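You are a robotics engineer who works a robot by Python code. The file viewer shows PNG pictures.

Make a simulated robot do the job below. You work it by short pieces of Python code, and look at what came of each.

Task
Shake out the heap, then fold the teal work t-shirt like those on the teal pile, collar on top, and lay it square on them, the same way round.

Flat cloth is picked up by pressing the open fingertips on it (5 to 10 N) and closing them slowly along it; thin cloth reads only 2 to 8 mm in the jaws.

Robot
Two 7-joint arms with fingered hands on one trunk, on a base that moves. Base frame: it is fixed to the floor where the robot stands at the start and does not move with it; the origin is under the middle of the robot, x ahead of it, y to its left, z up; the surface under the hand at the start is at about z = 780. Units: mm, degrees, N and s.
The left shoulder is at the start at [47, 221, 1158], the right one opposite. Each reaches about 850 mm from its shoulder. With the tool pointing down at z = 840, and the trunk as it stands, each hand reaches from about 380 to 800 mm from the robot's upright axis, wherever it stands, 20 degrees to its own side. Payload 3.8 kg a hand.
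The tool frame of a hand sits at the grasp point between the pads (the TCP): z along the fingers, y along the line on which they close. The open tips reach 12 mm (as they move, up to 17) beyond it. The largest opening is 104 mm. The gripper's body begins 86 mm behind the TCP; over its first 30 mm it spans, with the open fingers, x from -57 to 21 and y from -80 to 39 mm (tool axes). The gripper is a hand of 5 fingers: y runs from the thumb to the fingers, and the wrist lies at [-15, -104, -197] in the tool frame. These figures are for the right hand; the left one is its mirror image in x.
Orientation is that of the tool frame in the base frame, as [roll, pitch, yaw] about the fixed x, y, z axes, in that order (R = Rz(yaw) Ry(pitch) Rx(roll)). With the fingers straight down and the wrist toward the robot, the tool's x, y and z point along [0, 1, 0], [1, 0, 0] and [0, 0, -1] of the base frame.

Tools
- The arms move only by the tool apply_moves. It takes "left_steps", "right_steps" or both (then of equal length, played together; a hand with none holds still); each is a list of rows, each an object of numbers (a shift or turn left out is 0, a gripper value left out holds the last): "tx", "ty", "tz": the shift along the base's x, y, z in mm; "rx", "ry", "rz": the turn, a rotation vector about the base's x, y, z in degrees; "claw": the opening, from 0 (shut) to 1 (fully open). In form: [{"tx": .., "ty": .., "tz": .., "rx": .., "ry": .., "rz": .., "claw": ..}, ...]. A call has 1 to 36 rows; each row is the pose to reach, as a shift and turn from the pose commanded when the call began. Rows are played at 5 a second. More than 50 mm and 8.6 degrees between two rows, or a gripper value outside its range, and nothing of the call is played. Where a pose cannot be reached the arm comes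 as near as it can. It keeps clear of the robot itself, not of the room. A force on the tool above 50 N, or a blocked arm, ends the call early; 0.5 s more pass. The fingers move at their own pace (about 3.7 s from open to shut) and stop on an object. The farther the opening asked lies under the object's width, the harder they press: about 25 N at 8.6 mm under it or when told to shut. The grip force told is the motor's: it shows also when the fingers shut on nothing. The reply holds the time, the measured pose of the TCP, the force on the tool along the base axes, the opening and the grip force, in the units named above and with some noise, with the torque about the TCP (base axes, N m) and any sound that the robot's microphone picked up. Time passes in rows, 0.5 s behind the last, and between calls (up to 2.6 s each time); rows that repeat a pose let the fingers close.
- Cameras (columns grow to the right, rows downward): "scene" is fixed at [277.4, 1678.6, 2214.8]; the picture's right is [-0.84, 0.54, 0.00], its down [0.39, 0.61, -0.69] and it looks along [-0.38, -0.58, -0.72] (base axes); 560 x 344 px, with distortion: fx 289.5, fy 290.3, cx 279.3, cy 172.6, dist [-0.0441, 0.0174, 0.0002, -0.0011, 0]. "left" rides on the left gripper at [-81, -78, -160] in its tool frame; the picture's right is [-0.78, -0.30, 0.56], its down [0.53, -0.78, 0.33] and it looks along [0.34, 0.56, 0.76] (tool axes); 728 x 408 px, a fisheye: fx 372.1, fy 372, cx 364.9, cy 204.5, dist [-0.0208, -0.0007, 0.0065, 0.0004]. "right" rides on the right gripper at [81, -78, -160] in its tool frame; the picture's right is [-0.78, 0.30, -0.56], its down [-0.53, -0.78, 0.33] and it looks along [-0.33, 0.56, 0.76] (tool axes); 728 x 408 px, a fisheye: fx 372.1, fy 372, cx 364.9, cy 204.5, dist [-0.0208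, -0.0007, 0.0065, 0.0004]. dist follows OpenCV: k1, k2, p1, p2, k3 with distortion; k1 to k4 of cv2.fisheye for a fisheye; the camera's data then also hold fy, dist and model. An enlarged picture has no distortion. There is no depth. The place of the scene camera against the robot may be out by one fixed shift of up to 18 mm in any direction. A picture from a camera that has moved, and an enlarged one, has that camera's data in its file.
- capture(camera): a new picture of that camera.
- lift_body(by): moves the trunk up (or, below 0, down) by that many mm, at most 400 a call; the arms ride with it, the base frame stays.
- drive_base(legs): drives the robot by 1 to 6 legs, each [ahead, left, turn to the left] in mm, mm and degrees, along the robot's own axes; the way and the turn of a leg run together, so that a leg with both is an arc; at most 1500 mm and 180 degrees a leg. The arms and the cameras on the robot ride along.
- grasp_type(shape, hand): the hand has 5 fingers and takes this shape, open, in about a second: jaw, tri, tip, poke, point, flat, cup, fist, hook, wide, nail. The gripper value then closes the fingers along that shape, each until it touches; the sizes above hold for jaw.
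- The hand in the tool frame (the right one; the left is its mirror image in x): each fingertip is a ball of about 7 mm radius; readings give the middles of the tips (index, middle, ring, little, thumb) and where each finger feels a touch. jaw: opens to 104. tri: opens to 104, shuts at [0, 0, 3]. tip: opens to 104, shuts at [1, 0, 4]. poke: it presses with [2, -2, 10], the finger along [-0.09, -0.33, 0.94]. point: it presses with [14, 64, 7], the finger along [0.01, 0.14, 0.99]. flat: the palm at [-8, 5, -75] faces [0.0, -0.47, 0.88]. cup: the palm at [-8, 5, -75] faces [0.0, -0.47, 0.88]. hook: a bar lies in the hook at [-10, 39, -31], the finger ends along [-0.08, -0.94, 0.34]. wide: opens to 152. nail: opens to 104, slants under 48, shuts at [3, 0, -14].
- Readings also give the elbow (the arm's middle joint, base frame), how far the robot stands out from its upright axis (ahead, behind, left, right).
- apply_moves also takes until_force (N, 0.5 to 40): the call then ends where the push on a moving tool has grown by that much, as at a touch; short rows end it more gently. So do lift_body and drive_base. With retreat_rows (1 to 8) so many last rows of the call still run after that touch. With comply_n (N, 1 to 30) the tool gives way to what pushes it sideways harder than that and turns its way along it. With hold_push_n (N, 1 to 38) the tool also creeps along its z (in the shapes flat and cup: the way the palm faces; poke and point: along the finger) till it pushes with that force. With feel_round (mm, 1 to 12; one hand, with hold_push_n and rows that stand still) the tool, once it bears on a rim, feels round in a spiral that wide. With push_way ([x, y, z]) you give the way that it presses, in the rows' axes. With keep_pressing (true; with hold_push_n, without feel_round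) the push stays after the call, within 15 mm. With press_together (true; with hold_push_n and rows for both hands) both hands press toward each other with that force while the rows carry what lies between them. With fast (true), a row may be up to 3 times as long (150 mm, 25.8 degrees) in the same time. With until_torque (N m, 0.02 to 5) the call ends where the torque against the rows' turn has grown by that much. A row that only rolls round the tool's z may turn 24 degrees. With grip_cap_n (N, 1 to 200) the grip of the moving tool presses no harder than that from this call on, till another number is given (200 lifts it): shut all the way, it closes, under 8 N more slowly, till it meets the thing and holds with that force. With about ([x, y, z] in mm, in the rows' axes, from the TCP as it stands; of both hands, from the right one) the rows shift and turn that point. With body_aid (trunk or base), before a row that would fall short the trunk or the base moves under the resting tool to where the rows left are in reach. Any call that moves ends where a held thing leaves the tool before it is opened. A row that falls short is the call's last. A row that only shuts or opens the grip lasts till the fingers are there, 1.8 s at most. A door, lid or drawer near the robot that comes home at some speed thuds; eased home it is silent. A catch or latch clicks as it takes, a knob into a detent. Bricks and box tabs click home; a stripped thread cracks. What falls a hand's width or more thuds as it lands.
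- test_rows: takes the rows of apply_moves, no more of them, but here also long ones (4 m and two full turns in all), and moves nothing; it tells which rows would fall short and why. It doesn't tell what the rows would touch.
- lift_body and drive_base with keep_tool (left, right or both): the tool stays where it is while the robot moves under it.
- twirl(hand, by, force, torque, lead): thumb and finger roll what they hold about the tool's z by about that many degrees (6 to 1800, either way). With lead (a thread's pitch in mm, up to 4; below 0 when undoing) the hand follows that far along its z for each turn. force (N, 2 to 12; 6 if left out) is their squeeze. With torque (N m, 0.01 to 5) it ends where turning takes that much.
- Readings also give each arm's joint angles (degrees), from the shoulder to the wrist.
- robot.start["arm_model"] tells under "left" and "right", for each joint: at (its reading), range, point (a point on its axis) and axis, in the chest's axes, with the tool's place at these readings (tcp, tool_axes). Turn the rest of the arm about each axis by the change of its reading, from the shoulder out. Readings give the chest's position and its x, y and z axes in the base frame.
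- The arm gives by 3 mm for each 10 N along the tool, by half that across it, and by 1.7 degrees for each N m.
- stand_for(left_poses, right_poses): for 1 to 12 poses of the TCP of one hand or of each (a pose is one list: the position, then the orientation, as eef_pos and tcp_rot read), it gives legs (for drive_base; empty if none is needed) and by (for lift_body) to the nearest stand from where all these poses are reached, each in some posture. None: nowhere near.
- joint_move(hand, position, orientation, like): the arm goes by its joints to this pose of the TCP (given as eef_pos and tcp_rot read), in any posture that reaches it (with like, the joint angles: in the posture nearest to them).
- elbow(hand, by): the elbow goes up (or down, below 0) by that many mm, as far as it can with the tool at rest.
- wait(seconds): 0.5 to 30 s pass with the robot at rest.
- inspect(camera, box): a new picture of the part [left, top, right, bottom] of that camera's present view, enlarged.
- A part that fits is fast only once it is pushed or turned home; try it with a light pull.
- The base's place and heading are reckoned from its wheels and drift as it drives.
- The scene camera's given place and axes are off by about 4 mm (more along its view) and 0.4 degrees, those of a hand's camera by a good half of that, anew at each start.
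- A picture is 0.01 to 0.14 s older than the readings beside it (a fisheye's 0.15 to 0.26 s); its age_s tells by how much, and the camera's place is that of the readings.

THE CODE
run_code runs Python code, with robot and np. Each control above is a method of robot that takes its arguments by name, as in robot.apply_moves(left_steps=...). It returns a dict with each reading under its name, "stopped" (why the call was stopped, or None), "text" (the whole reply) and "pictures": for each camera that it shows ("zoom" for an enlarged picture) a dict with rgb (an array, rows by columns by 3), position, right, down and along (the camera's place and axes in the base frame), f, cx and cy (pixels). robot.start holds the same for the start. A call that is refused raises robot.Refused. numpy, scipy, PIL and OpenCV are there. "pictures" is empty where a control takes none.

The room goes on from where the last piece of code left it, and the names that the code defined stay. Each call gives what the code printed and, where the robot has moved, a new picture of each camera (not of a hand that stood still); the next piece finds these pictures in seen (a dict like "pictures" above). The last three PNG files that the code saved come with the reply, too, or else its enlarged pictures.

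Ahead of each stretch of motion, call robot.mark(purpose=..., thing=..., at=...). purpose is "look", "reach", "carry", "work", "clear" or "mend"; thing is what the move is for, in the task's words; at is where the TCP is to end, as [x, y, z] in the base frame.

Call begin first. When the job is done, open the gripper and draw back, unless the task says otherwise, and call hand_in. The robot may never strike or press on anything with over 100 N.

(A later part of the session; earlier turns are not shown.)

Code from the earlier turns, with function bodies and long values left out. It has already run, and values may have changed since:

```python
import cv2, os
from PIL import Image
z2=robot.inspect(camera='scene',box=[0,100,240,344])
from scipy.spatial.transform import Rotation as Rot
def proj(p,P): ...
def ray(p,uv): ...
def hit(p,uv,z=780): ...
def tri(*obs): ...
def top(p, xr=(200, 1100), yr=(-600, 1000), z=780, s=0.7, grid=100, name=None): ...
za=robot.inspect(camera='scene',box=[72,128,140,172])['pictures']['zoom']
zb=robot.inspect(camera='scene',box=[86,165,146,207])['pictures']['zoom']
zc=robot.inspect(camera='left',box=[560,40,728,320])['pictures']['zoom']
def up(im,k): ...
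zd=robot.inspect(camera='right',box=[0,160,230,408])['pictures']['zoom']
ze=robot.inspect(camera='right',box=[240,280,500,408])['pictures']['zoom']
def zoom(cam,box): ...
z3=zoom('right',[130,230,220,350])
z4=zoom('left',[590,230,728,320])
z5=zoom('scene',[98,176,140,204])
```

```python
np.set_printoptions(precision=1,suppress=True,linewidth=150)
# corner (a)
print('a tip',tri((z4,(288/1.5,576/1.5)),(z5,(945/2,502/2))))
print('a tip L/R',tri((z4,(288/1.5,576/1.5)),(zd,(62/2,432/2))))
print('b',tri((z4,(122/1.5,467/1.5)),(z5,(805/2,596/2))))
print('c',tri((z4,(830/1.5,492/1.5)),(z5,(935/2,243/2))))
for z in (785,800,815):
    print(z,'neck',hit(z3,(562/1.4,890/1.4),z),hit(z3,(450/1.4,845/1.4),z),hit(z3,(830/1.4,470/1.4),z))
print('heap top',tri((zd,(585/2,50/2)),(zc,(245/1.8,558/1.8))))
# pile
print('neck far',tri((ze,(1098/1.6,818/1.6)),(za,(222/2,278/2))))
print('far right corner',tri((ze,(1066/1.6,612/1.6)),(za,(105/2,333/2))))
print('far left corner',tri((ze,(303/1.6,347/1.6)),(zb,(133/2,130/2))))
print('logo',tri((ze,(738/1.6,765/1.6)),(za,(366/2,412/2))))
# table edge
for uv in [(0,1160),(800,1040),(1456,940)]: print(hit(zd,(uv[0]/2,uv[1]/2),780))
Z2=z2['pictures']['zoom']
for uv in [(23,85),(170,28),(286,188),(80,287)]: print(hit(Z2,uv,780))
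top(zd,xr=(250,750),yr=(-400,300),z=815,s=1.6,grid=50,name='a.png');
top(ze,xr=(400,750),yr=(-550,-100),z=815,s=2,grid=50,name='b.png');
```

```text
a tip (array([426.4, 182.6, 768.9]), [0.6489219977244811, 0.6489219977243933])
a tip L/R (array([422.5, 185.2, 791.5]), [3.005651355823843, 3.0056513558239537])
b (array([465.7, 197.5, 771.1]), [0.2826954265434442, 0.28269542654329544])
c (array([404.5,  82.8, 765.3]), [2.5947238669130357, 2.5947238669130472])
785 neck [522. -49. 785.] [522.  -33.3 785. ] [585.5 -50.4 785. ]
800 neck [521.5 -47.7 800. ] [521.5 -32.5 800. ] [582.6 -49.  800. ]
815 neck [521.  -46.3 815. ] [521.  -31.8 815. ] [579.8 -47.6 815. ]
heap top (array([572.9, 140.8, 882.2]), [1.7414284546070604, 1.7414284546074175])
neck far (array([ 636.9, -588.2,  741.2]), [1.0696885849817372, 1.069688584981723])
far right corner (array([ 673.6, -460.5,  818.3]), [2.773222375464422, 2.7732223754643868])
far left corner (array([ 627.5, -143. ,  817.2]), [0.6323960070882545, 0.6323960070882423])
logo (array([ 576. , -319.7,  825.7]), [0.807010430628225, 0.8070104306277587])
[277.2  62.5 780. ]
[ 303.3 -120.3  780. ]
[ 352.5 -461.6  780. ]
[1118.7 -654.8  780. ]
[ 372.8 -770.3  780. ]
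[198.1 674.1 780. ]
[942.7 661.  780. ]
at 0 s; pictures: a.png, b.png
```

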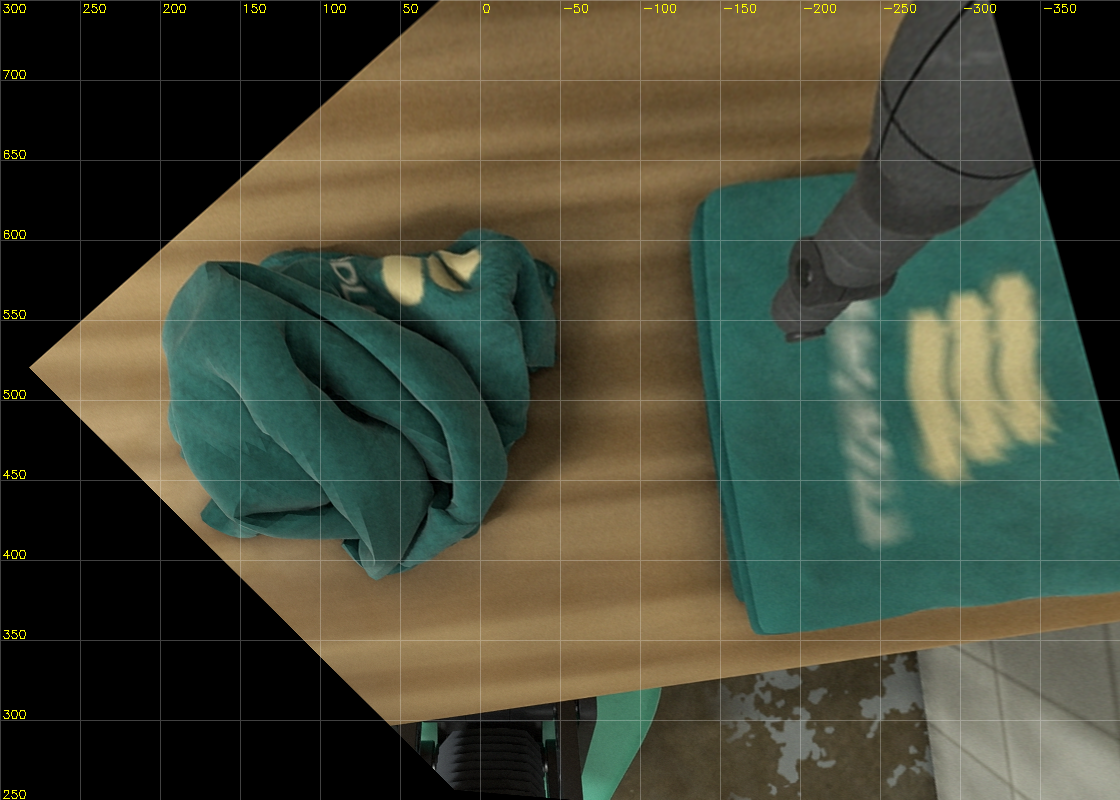

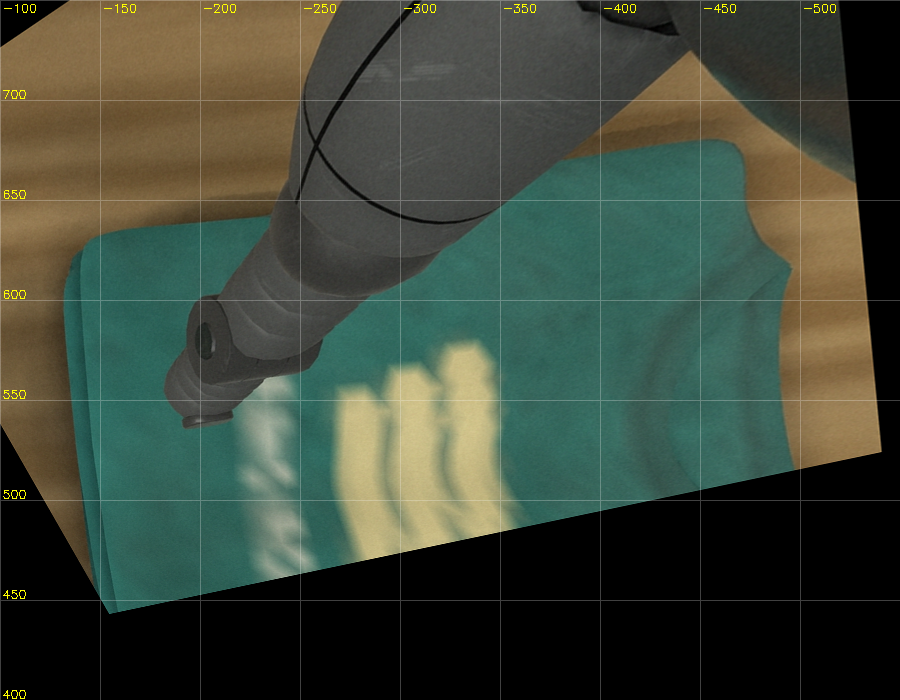

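```python
z6=zoom('right',[0,396,130,408])
z7=zoom('scene',[104,164,144,192])
z8=zoom('left',[690,150,728,300])
up(z6['rgb'],1.6).save('a.png'); up(z7['rgb'],2).save('b.png'); 
top(z8,xr=(350,650),yr=(-80,260),z=800,s=3,grid=50,name='c.png');
```

```text
at 0 s; pictures: a.png, b.png, c.png
```

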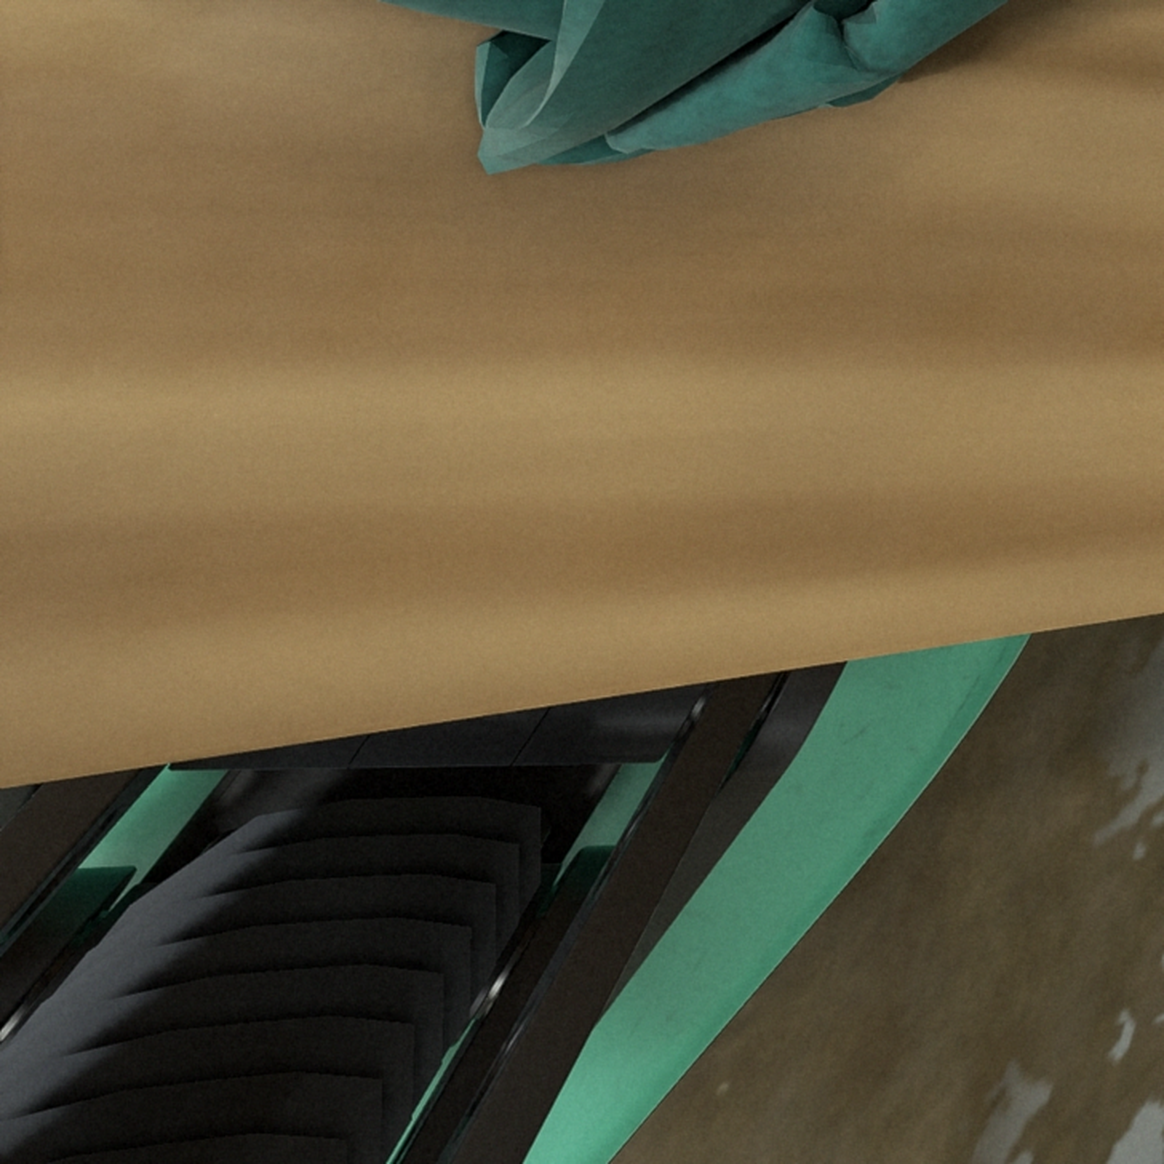

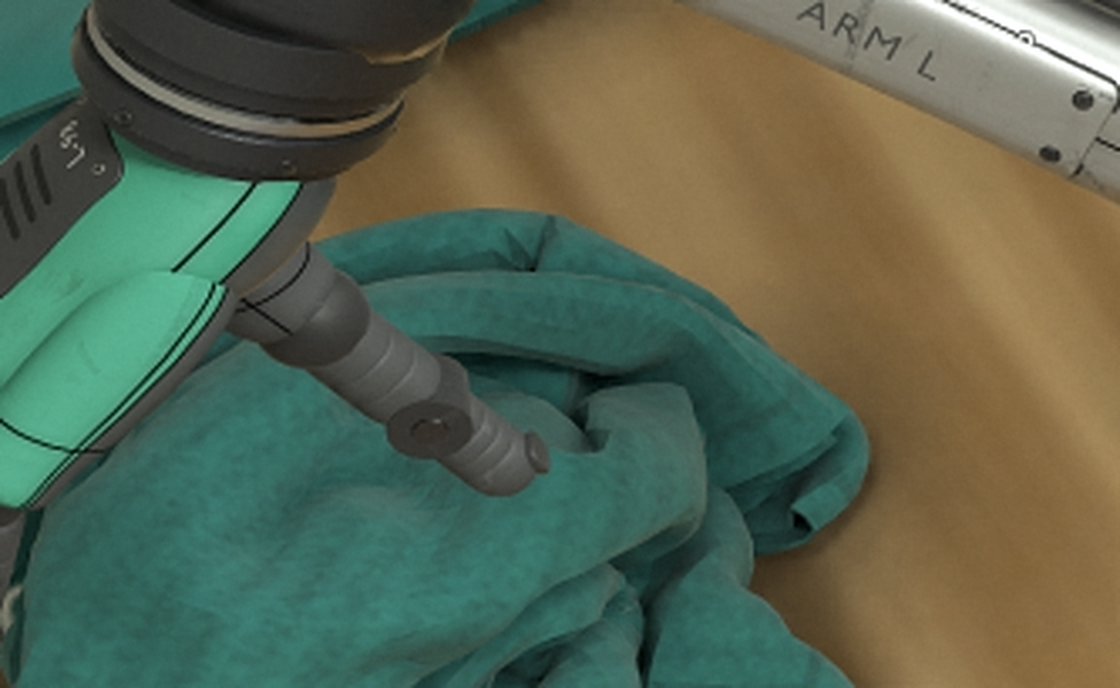

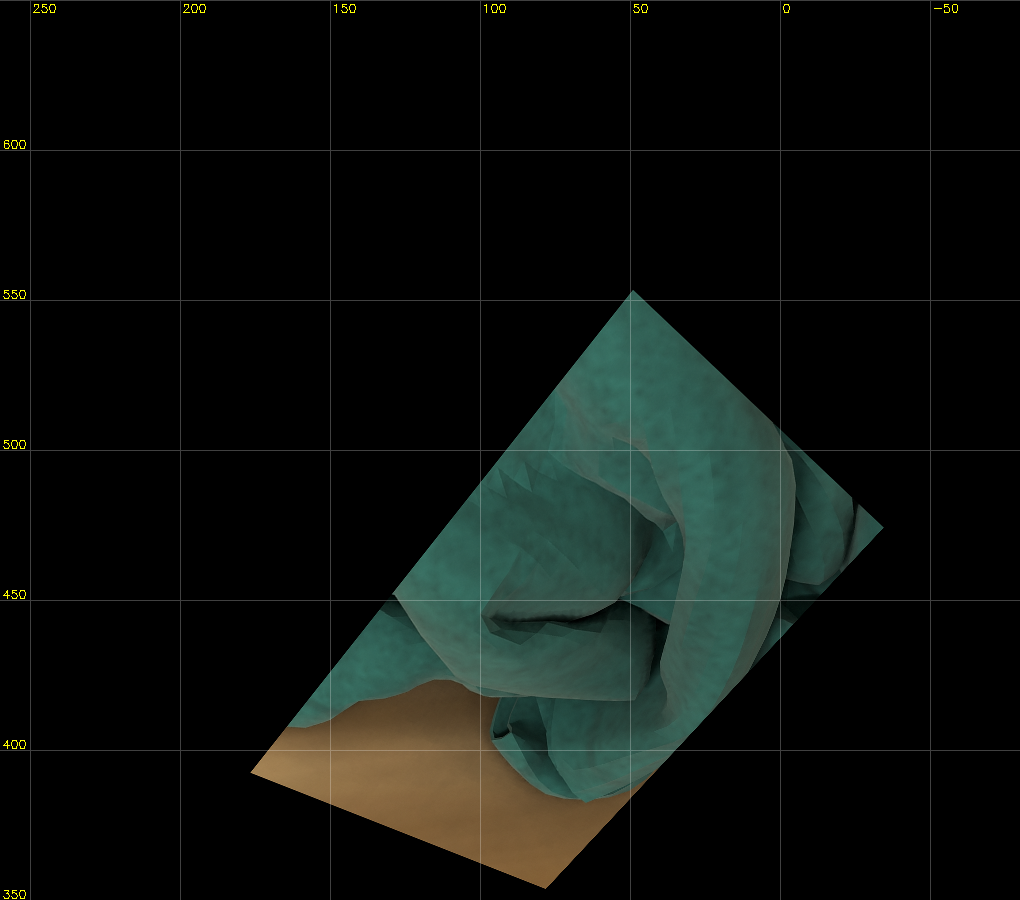

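```python
from scipy.interpolate import PchipInterpolator
from scipy.spatial.transform import Slerp
R0=np.array([[0,1,0],[1,0,0],[0,0,-1.]])
def ori(yaw=0,tilt=0,roll=0):
    # yaw about base z; tilt>0 fingers point forward; roll>0 fingers point to the hand's left
    return Rot.from_euler('z',yaw,degrees=True).as_matrix()@Rot.from_euler('y',-tilt,degrees=True).as_matrix()@Rot.from_euler('x',roll,degrees=True).as_matrix()@R0
def eul(R): return list(Rot.from_matrix(R).as_euler('xyz',degrees=True))
ST=dict(robot.start)
def upd(r,show=True):
    for k,v in r.items():
        if k not in('pictures',): ST[k]=v
    if show:
        print('t',r.get('time_s'),'stopped:',r.get('stopped'))
        for h in('left','right'):
            if h+'_eef_pos' in r: print(' ',h,r[h+'_eef_pos'],r[h+'_tcp_rot'],'F',r[h+'_wrist_force'],'w',r[h+'_width'],'g',r[h+'_grip_force'])
        known=('time_s','left_','right_','trunk travel','robot x','stands out','chest')
        ex=[l for l in r['text'].split('\n') if not l.startswith(known)]
        if ex: print('  |',' | '.join(ex))
    return r
def pose(h): return np.array(ST[h+'_eef_pos'],float),Rot.from_euler('xyz',ST[h+'_tcp_rot'],degrees=True).as_matrix()
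CL={'left':1.0,'right':1.0}
def plan(left=None,right=None,step=40,astep=7.5,ease=True,nmin=1):
    W={h:w for h,w in(('left',left),('right',right)) if w}
    K=len(next(iter(W.values()))); D={}
    for h,w in W.items():
        assert len(w)==K
        p,R=pose(h); P=[p];Rs=[R];C=[CL[h]]
        for q in w:
            q=tuple(q)+(None,)*(3-len(q))
            P.append(P[-1] if q[0] is None else np.array(q[0],float)); Rs.append(Rs[-1] if q[1] is None else q[1]); C.append(C[-1] if q[2] is None else q[2])
        D[h]=(np.array(P),Rot.from_matrix(np.array(Rs)),np.array(C))
    seg=np.zeros(K)+1e-3
    for h,(P,Rs,C) in D.items():
        seg=np.maximum(seg,np.linalg.norm(np.diff(P,axis=0),axis=1)/step)
        seg=np.maximum(seg,np.degrees((Rs[1:]*Rs[:-1].inv()).magnitude())/astep)
    T=np.r_[0,np.cumsum(seg)]
    n=max(nmin,int(np.ceil(T[-1]+(1.5 if ease and T[-1]>1.5 else 0))))
    while True:
        v=np.ones(n)
        if ease and n>=4: v[0]=v[-1]=.45; v[1]=min(v[1],.85); v[-2]=min(v[-2],.85)
        t=np.minimum(np.cumsum(v)/v.sum()*T[-1],T[-1]); out={}; ok=True
        for h,(P,Rs,C) in D.items():
            p=PchipInterpolator(T,P)(t) if K>1 else np.array([np.interp(t,T,P[:,i]) for i in range(3)]).T
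            r=Slerp(T,Rs)(t); c=np.interp(t,T,C)
            if np.linalg.norm(np.diff(np.vstack([P[:1],p]),axis=0),axis=1).max()>max(49,step*1.15): ok=False
            rv=(r*Rs[0].inv()).as_rotvec(degrees=True); d=p-P[0]
            out[h+'_steps']=[dict(tx=float(a[0]),ty=float(a[1]),tz=float(a[2]),rx=float(b[0]),ry=float(b[1]),rz=float(b[2]),claw=float(k)) for a,b,k in zip(d,rv,c)]
        if ok: return out
        n+=1
def play(rows,show=True,**kw):
    r=robot.apply_moves(**rows,**kw)
    for h in('left','right'):
        if h+'_steps' in rows and 'claw' in rows[h+'_steps'][-1]: CL[h]=rows[h+'_steps'][-1]['claw']
    return upd(r,show)
def go(left=None,right=None,step=40,astep=7.5,ease=True,nmin=1,show=True,**kw):
    return play(plan(left,right,step,astep,ease,nmin),show,**kw)
def test(left=None,right=None,step=40,astep=7.5):
    rows=plan(left,right,step,astep); r=robot.test_rows(**rows); print(len(next(iter(rows.values()))),'rows:',r['text']); return r
top(z4,xr=(370,540),yr=(60,260),z=790,s=5,grid=20,name='a.png');
test(left=[((440,175,900),ori(-30),.6)],right=[((545,-40,890),ori(0),.7)])
```

```text
8 rows: every row is in reach
left fingertips at the last pose, as now bent (base frame): [[487.0, 141.0, 897.0], [496.0, 155.0, 896.0], [505.0, 168.0, 900.0], [511.0, 184.0, 919.0], [389.0, 204.0, 898.0]]
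right fingertips at the last pose, as now bent (base frame): [[603.0, -34.0, 887.0], [604.0, -51.0, 886.0], [604.0, -68.0, 890.0], [602.0, -83.0, 909.0], [486.0, -40.0, 888.0]]
at 0 s; pictures: scene, a.png
```

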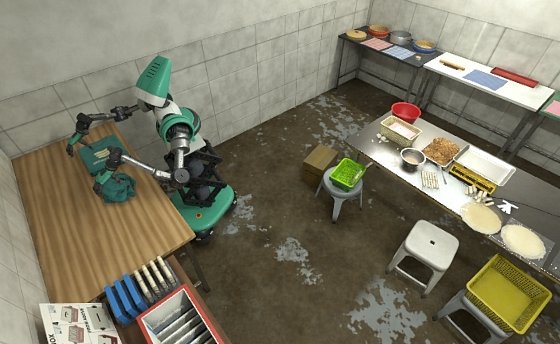

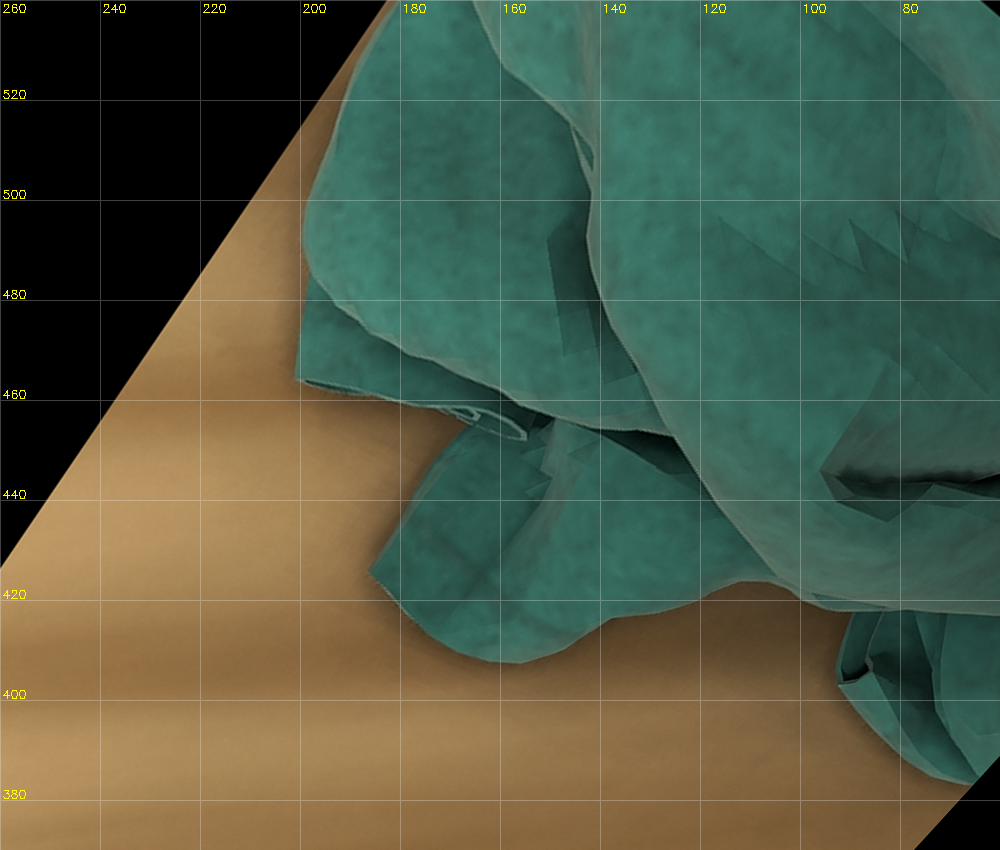

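```python
robot.mark(purpose='reach',thing='teal work t-shirt (collar and hem corner)',at=[540,-40,790])
r=go(left=[((430,195,930),ori(0),.55),((420,166,860),ori(0),.42)],right=[((550,-50,930),ori(0),.7),((542,-41,860),ori(0),.6)])
print(r['left_fingertips'],r['right_fingertips'],r['chest position'],r['left_elbow'],r['right_elbow'])
zl=zoom('left',[250,120,560,400]); zr=zoom('right',[170,120,480,400])
up(zl['rgb'],1.3).save('a.png'); up(zr['rgb'],1.3).save('b.png')
```

```text
t 2.3 stopped: None
  left [419.8, 165.7, 859.9] [-179.9, -0.1, 90.1] F [0.0, 0.0, -0.1] w 46.4 g 1.9
  right [541.9, -40.7, 859.5] [179.8, -0.1, 90.1] F [-0.1, 0.1, 0.0] w 58.9 g 0.0
  | left joints allow a turn about the tool's z of: [240.0, -40.0] | right joints allow a turn about the tool's z of: [50.0, -150.0]
[[-6.0, 28.1, 4.5], [11.0, 30.5, 4.2], [27.4, 30.1, -0.2], [41.4, 30.9, -11.9], [-0.1, -31.3, 3.1]] [[6.1, 36.3, 3.8], [-10.4, 38.2, 3.9], [-26.8, 39.0, -0.2], [-43.0, 40.7, -12.2], [0.2, -35.9, 3.1]] [7.7, 0.1, 1162.7] [125.0, 434.0, 970.9] [263.0, -327.9, 990.3]
at 2 s; pictures: scene, right, left, a.png, b.png
```

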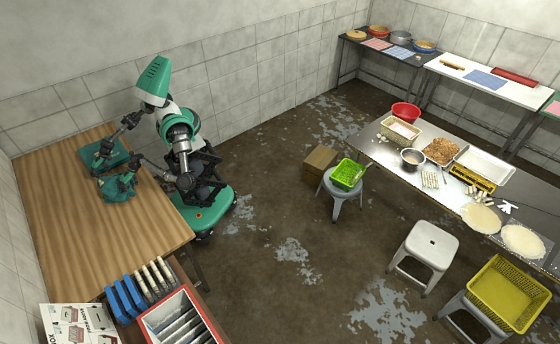

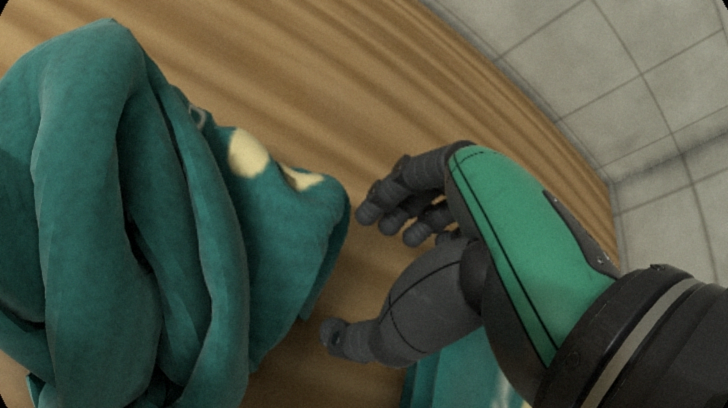

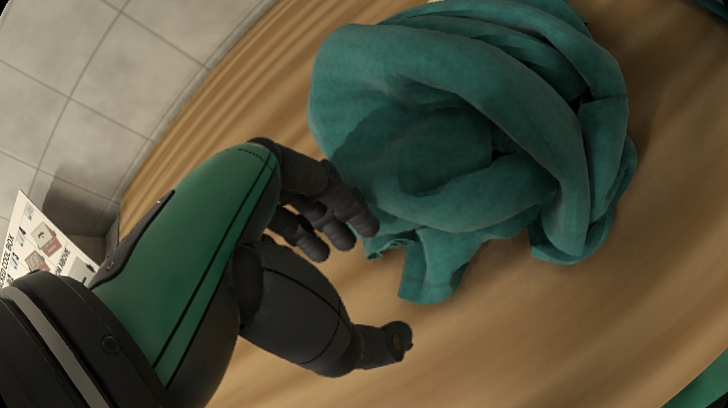

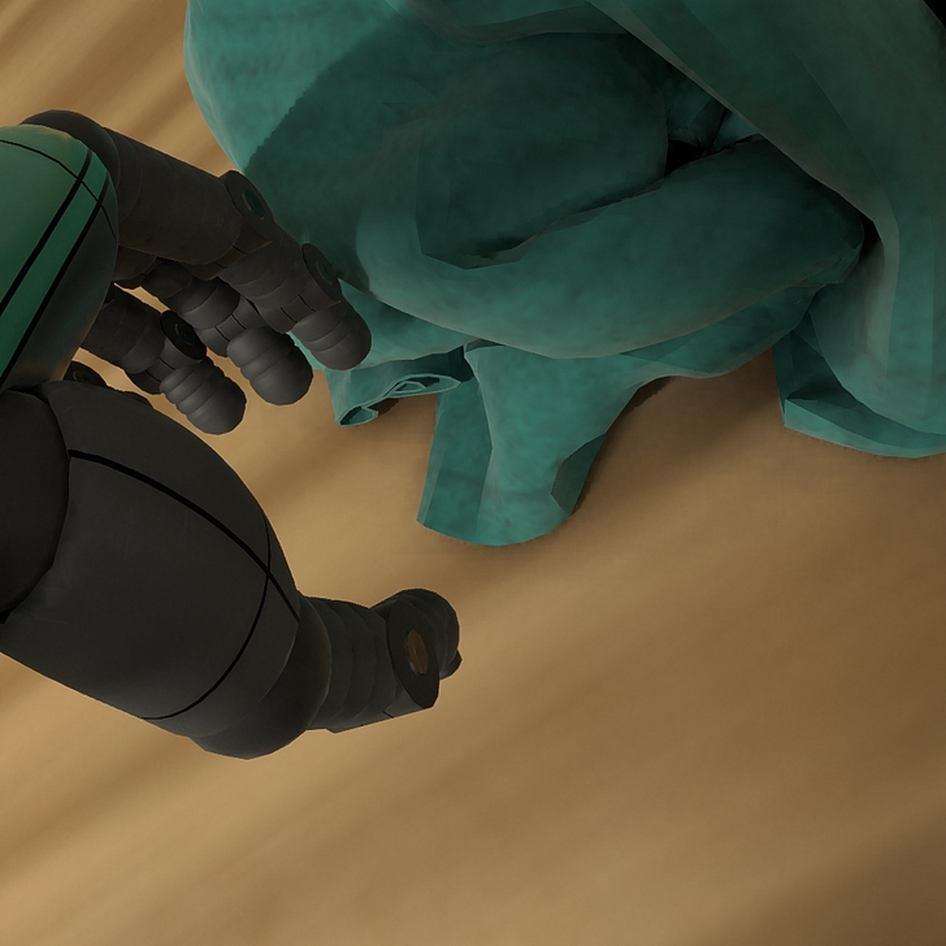

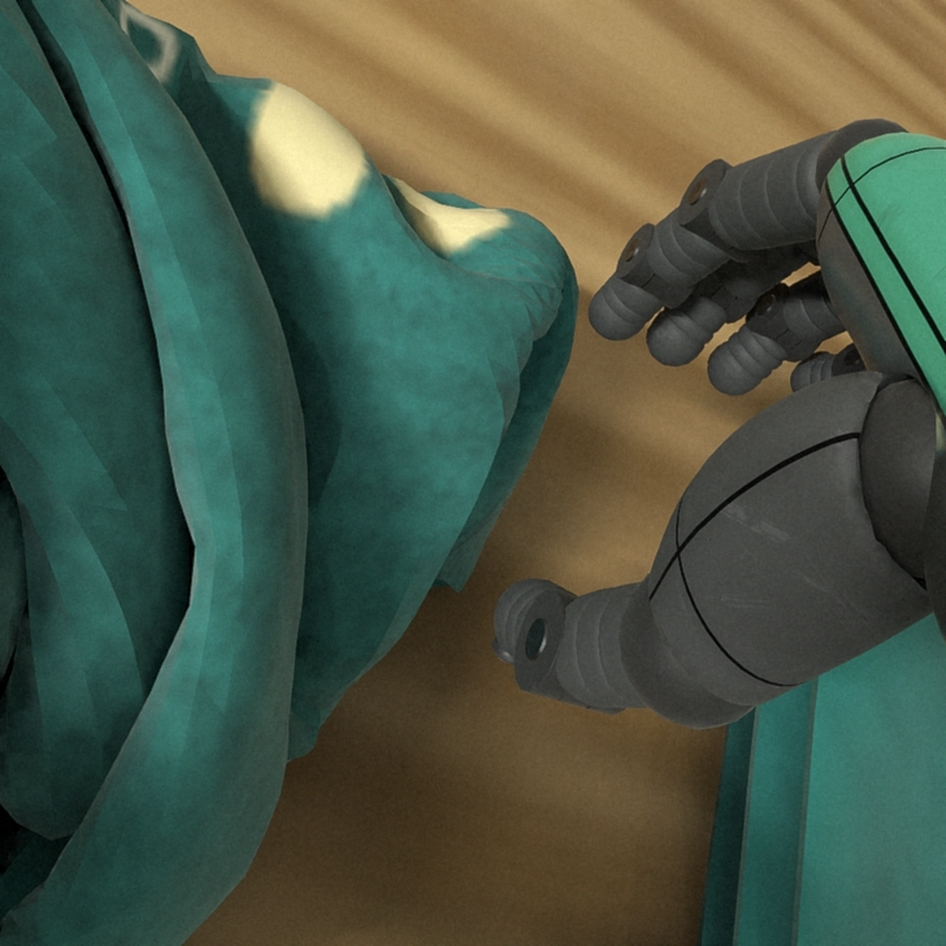

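```python
print('neck',tri((z3,(562/1.4,890/1.4)),(zr,(458/1.3,591/1.3))))
print('a',tri((z4,(288/1.5,576/1.5)),(zl,(418/1.3,521/1.3))))
print('b',tri((z4,(122/1.5,467/1.5)),(zl,(340/1.3,424/1.3))))
print('logo',tri((z3,(555/1.4,215/1.4)),(zr,(505/1.3,212/1.3))))
zp=zoom('scene',[72,128,140,172]); up(zp['rgb'],2).save('a.png')
```

```text
neck (array([521.8, -47.7, 797.9]), [0.2609823557885698, 0.2609823557887364])
a (array([425.4, 186.4, 792.9]), [0.12464500077395764, 0.12464500077408393])
b (array([463.9, 200. , 790.9]), [0.20812735897975196, 0.20812735898005025])
logo (array([584.5,  -0.8, 854.7]), [1.1957311123463952, 1.195731112346433])
at 2 s; pictures: a.png
```

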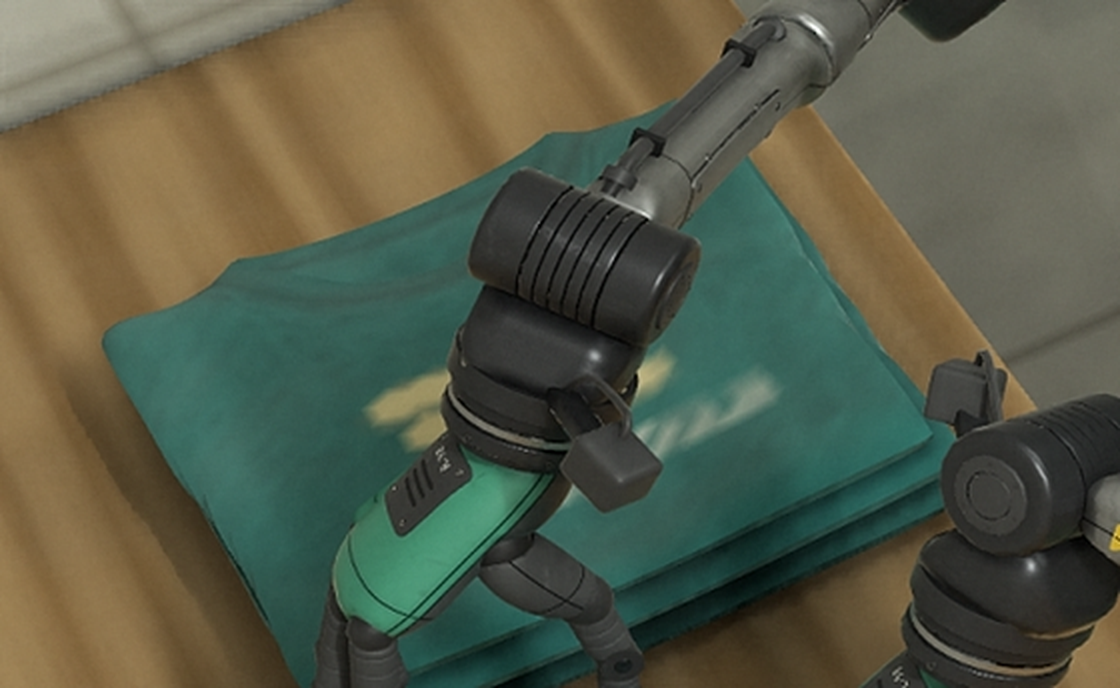

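```python
r=go(left=[((421,166,812),ori(0),.42)],right=[((536,-39,812),ori(0),.55)],step=25,show=False)
r=go(left=[((421,166,785),ori(0),.42)],right=[((536,-39,785),ori(0),.55)],step=4,ease=False,until_force=4)
print(r['text'])
```

```text
t 5.3 stopped: stopped in row 5 (right hand): the force on the tool changed by as much as was asked; the commanded pose now lies on the row's line, as far along as the tool got
  left [421.2, 166.3, 798.2] [179.7, 0.1, 90.1] F [0.1, 0.1, 0.0] w 44.1 g 0.1
  right [536.6, -38.1, 801.4] [179.6, 0.2, 90.0] F [-0.1, -0.3, 2.4] w 56.6 g 0.1
  | left joints allow a turn about the tool's z of: [230.0, -50.0] | right joints allow a turn about the tool's z of: [120.0, -150.0] | stopped in row 5 (right hand): the force on the tool changed by as much as was asked; the commanded pose now lies on the row's line, as far along as the tool got
time_s: 5.3
left_eef_pos: [421.2, 166.3, 798.2]
left_tcp_rot: [179.7, 0.1, 90.1]
left_wrist_force: [0.1, 0.1, 0.0]
left_ft_torque: [-0.01, 0.01, 0.0]
left_width: 44.1
left_grip_force: 0.1
left_shape: jaw
left_fingertips: [[-6.0, 28.1, 4.5], [11.0, 29.6, 4.2], [27.4, 30.1, -0.2], [41.4, 30.9, -11.9], [-0.5, -29.6, 3.2]]
left_joint angles: [17.1, 49.6, -37.4, 130.2, 15.1, -77.0, 54.5]
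left_elbow: [104.0, 432.1, 961.0]
right_eef_pos: [536.6, -38.1, 801.4]
right_tcp_rot: [179.6, 0.2, 90.0]
right_wrist_force: [-0.1, -0.3, 2.4]
right_ft_torque: [-0.02, -0.07, -0.03]
right_width: 56.6
right_grip_force: 0.1
right_shape: jaw
right_fingertips: [[6.1, 36.3, 3.8], [-10.6, 36.1, 3.3], [-26.9, 35.7, 0.2], [-43.3, 37.1, -12.7], [0.2, -35.9, 3.1]]
right_joint angles: [52.4, 26.3, -63.7, 99.1, 18.5, -79.1, 61.5]
right_elbow: [249.9, -326.9, 972.9]
left joints allow a turn about the tool's z of: [230.0, -50.0]
right joints allow a turn about the tool's z of: [120.0, -150.0]
trunk travel left (down, up): [-235.0, 221.0]
robot x, y, heading: [-1.0, 2.6, -0.1]
stands out: [610.0, 320.0, 510.0, 400.0]
chest position: [7.4, -0.0, 1162.5]
chest axes: [[0.9916, 0.0, -0.1292], [0.0, 1.0, 0.0], [0.1292, 0.0, 0.9916]]
stopped in row 5 (right hand): the force on the tool changed by as much as was asked; the commanded pose now lies on the row's line, as far along as the tool got
at 5 s; pictures: scene, right, left
```

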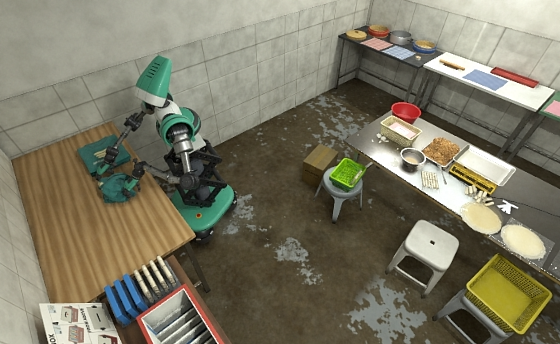

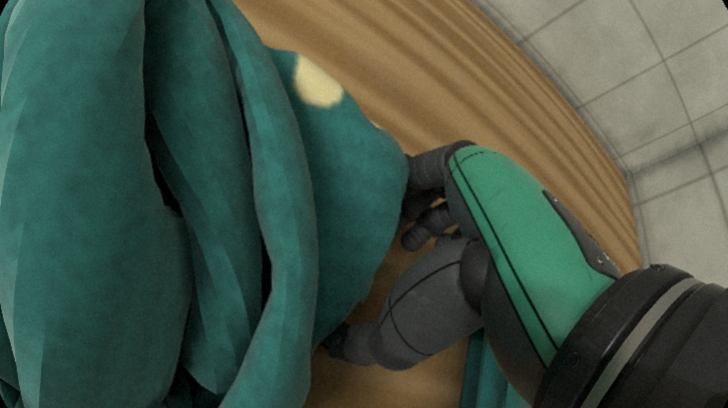

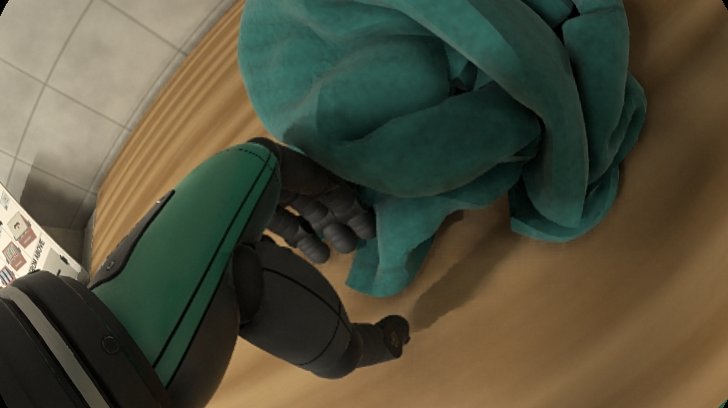

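```python
def pinch(hands,push=6,npre=4,ncl=9,nend=2,show=True):
    rows={}
    for h in hands:
        c=CL[h]
        rows[h+'_steps']=[dict(claw=c)]*npre+[dict(claw=float(c*(1-(i+1)/ncl))) for i in range(ncl)]+[dict(claw=0.)]*nend
    return play(rows,show,hold_push_n=push)
robot.mark(purpose='reach',thing='teal work t-shirt (pinch collar and hem corner)',at=[536,-39,793])
r=pinch(['left','right'])
print(r['text'])
```

```text
t 10.8 stopped: None
  left [421.6, 166.7, 792.5] [179.3, 0.1, 90.2] F [0.2, 1.6, 6.7] w 9.4 g 25.5
  right [536.6, -38.1, 800.7] [179.6, -0.3, 90.0] F [0.3, 1.6, 5.9] w 6.6 g 25.1
  | left joints allow a turn about the tool's z of: [230.0, -80.0] | right joints allow a turn about the tool's z of: [70.0, -140.0]
time_s: 10.8
left_eef_pos: [421.6, 166.7, 792.5]
left_tcp_rot: [179.3, 0.1, 90.2]
left_wrist_force: [0.2, 1.6, 6.7]
left_mean force: [0.82, 0.19, 5.35]
left_ft_torque: [-0.05, -0.1, 0.03]
left_width: 9.4
left_grip_force: 25.5
left_shape: jaw
left_fingertips: [[-7.0, 14.6, 3.8], [9.8, 12.1, 3.0], [26.5, 8.8, 0.2], [42.9, 11.7, -12.2], [-1.9, -0.5, -0.5]]
left_joint angles: [16.5, 49.4, -37.7, 129.5, 14.0, -75.9, 54.7]
left_elbow: [102.1, 431.0, 960.1]
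right_eef_pos: [536.6, -38.1, 800.7]
right_tcp_rot: [179.6, -0.3, 90.0]
right_wrist_force: [0.3, 1.6, 5.9]
right_mean force: [0.34, -0.18, 5.56]
right_ft_torque: [0.01, -0.15, -0.03]
right_width: 6.6
right_grip_force: 25.1
right_shape: jaw
right_fingertips: [[4.9, 12.9, 3.9], [-11.3, 6.7, 1.4], [-27.4, 6.5, 0.4], [-43.2, 9.4, -11.4], [0.9, 0.3, -1.1]]
right_joint angles: [52.1, 26.4, -63.4, 98.9, 18.6, -78.6, 61.5]
right_elbow: [249.0, -327.0, 972.9]
left joints allow a turn about the tool's z of: [230.0, -80.0]
right joints allow a turn about the tool's z of: [70.0, -140.0]
trunk travel left (down, up): [-235.0, 221.0]
robot x, y, heading: [-1.0, 2.6, -0.1]
stands out: [590.0, 320.0, 510.0, 400.0]
chest position: [6.4, -0.1, 1162.4]
chest axes: [[0.9917, 0.0001, -0.1283], [-0.0001, 1.0, 0.0], [0.1283, 0.0, 0.9917]]
at 11 s; pictures: scene, right, left
```

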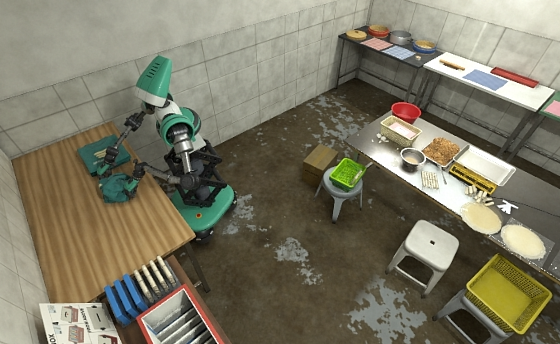

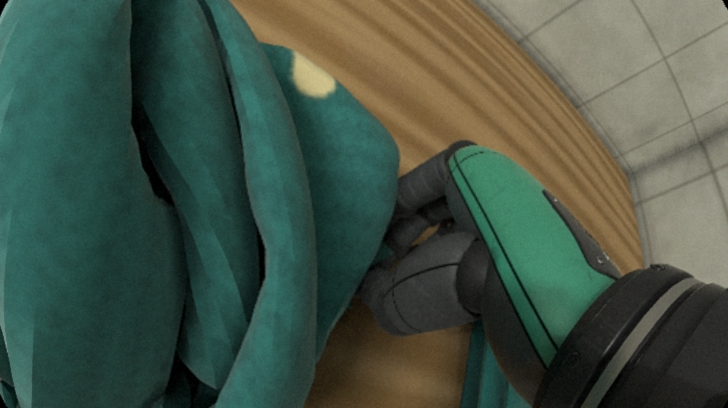

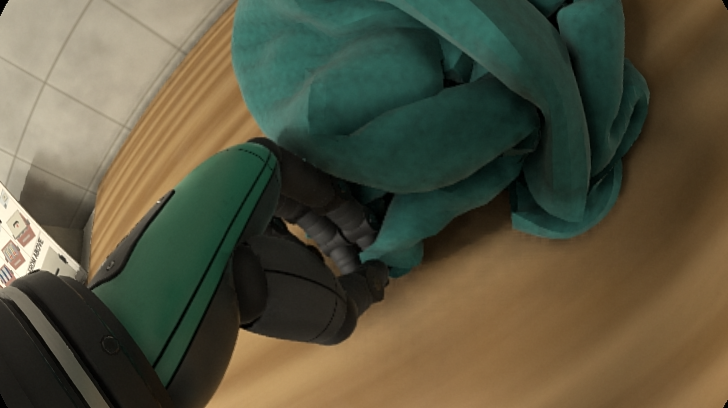

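```python
robot.mark(purpose='work',thing='lift the heap to shake it out',at=[520,-20,1350])
L=[((425,175,870),ori(0),0),((480,260,1100),ori(0,15),0),((520,310,1350),ori(0,40),0)]
Rr=[((536,-38,875),ori(0),0),((530,-30,1100),ori(0,15),0),((530,-20,1350),ori(0,40),0)]
test(L,Rr)
r=go(L,Rr,step=35)
zs=zoom('scene',[40,70,200,220]); up(zs['rgb'],2).save('a.png')
```

```text
17 rows: every row is in reach
left fingertips at the last pose, as now bent (base frame): [[533.0, 302.0, 1353.0], [531.0, 319.0, 1353.0], [527.0, 336.0, 1353.0], [521.0, 352.0, 1364.0], [519.0, 307.0, 1348.0]]
right fingertips at the last pose, as now bent (base frame): [[543.0, -17.0, 1352.0], [536.0, -32.0, 1349.0], [534.0, -48.0, 1350.0], [528.0, -64.0, 1361.0], [529.0, -21.0, 1347.0]]
t 15.5 stopped: None
  left [519.6, 309.4, 1347.5] [140.5, -0.1, 89.6] F [0.4, -0.3, -0.1] w 5.1 g 24.8
  right [529.4, -20.4, 1345.6] [140.5, 0.1, 89.6] F [0.2, 0.1, -1.1] w 2.3 g 25.6
  | left joints allow a turn about the tool's z of: [180.0, -160.0] | right joints allow a turn about the tool's z of: [120.0, -150.0]
at 16 s; pictures: scene, right, left, a.png
```

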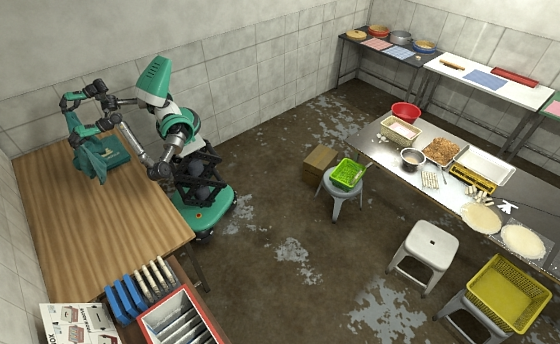

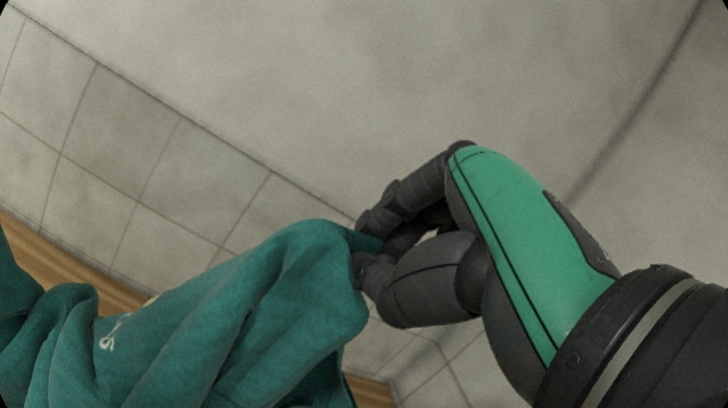

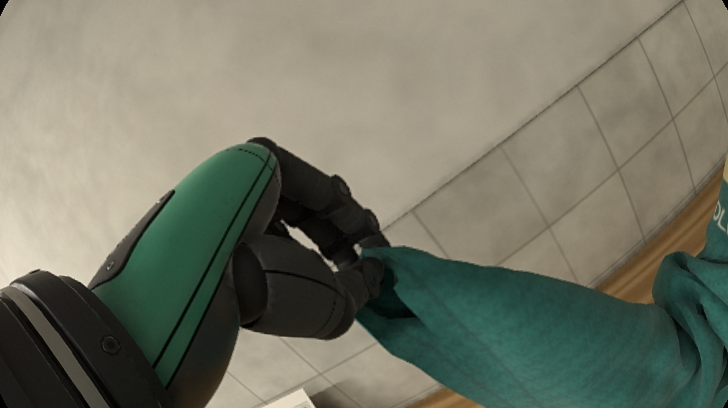

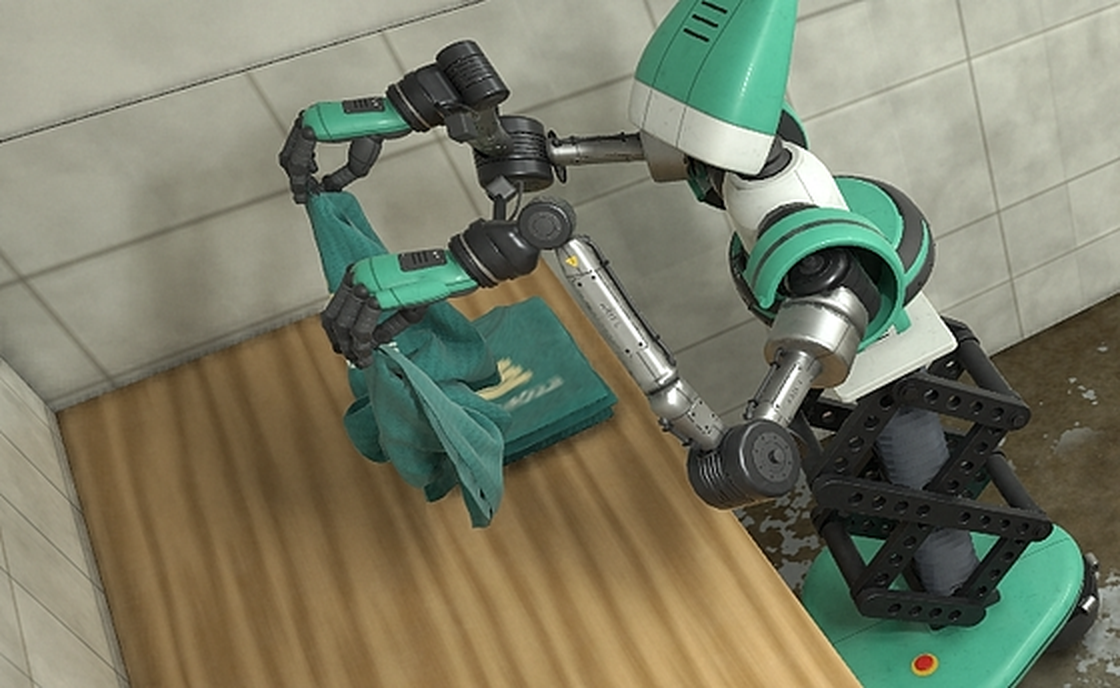

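```python
def view(p,target,fov=70,size=1000,upv=(0,0,1),name=None):
    a=np.array(target,float)-p['position']; a/=np.linalg.norm(a)
    rt=np.cross(a,np.array(upv,float)); rt/=np.linalg.norm(rt); dn=np.cross(a,rt)
    f=size/2/np.tan(np.radians(fov/2))
    u,v=np.meshgrid((np.arange(size)-size/2)/f,(np.arange(size)-size/2)/f)
    P=p['position']+500*(a+u[...,None]*rt+v[...,None]*dn)
    uv=np.nan_to_num(proj(p,P),nan=-10).astype(np.float32)
    im=cv2.remap(np.ascontiguousarray(p['rgb']),uv[...,0],uv[...,1],cv2.INTER_CUBIC)
    if name: Image.fromarray(im).save(name)
    return dict(rgb=im,position=p['position'],right=rt,down=dn,along=a,f=f,cx=size/2,cy=size/2)
zr=zoom('right',[0,250,380,408]); zl=zoom('left',[360,250,728,408])
print(zr['f'],zr['cx'],zr['cy'],zl['f'],zl['cx'],zl['cy'])
up(zr['rgb'],1.4).save('a.png'); up(zl['rgb'],1.4).save('b.png')
zs=zoom('scene',[60,105,140,190]); up(zs['rgb'],2).save('c.png')
```

```text
332.4 712.7 15.0 337.2 4.9 4.9
at 17 s; pictures: a.png, b.png, c.png
```

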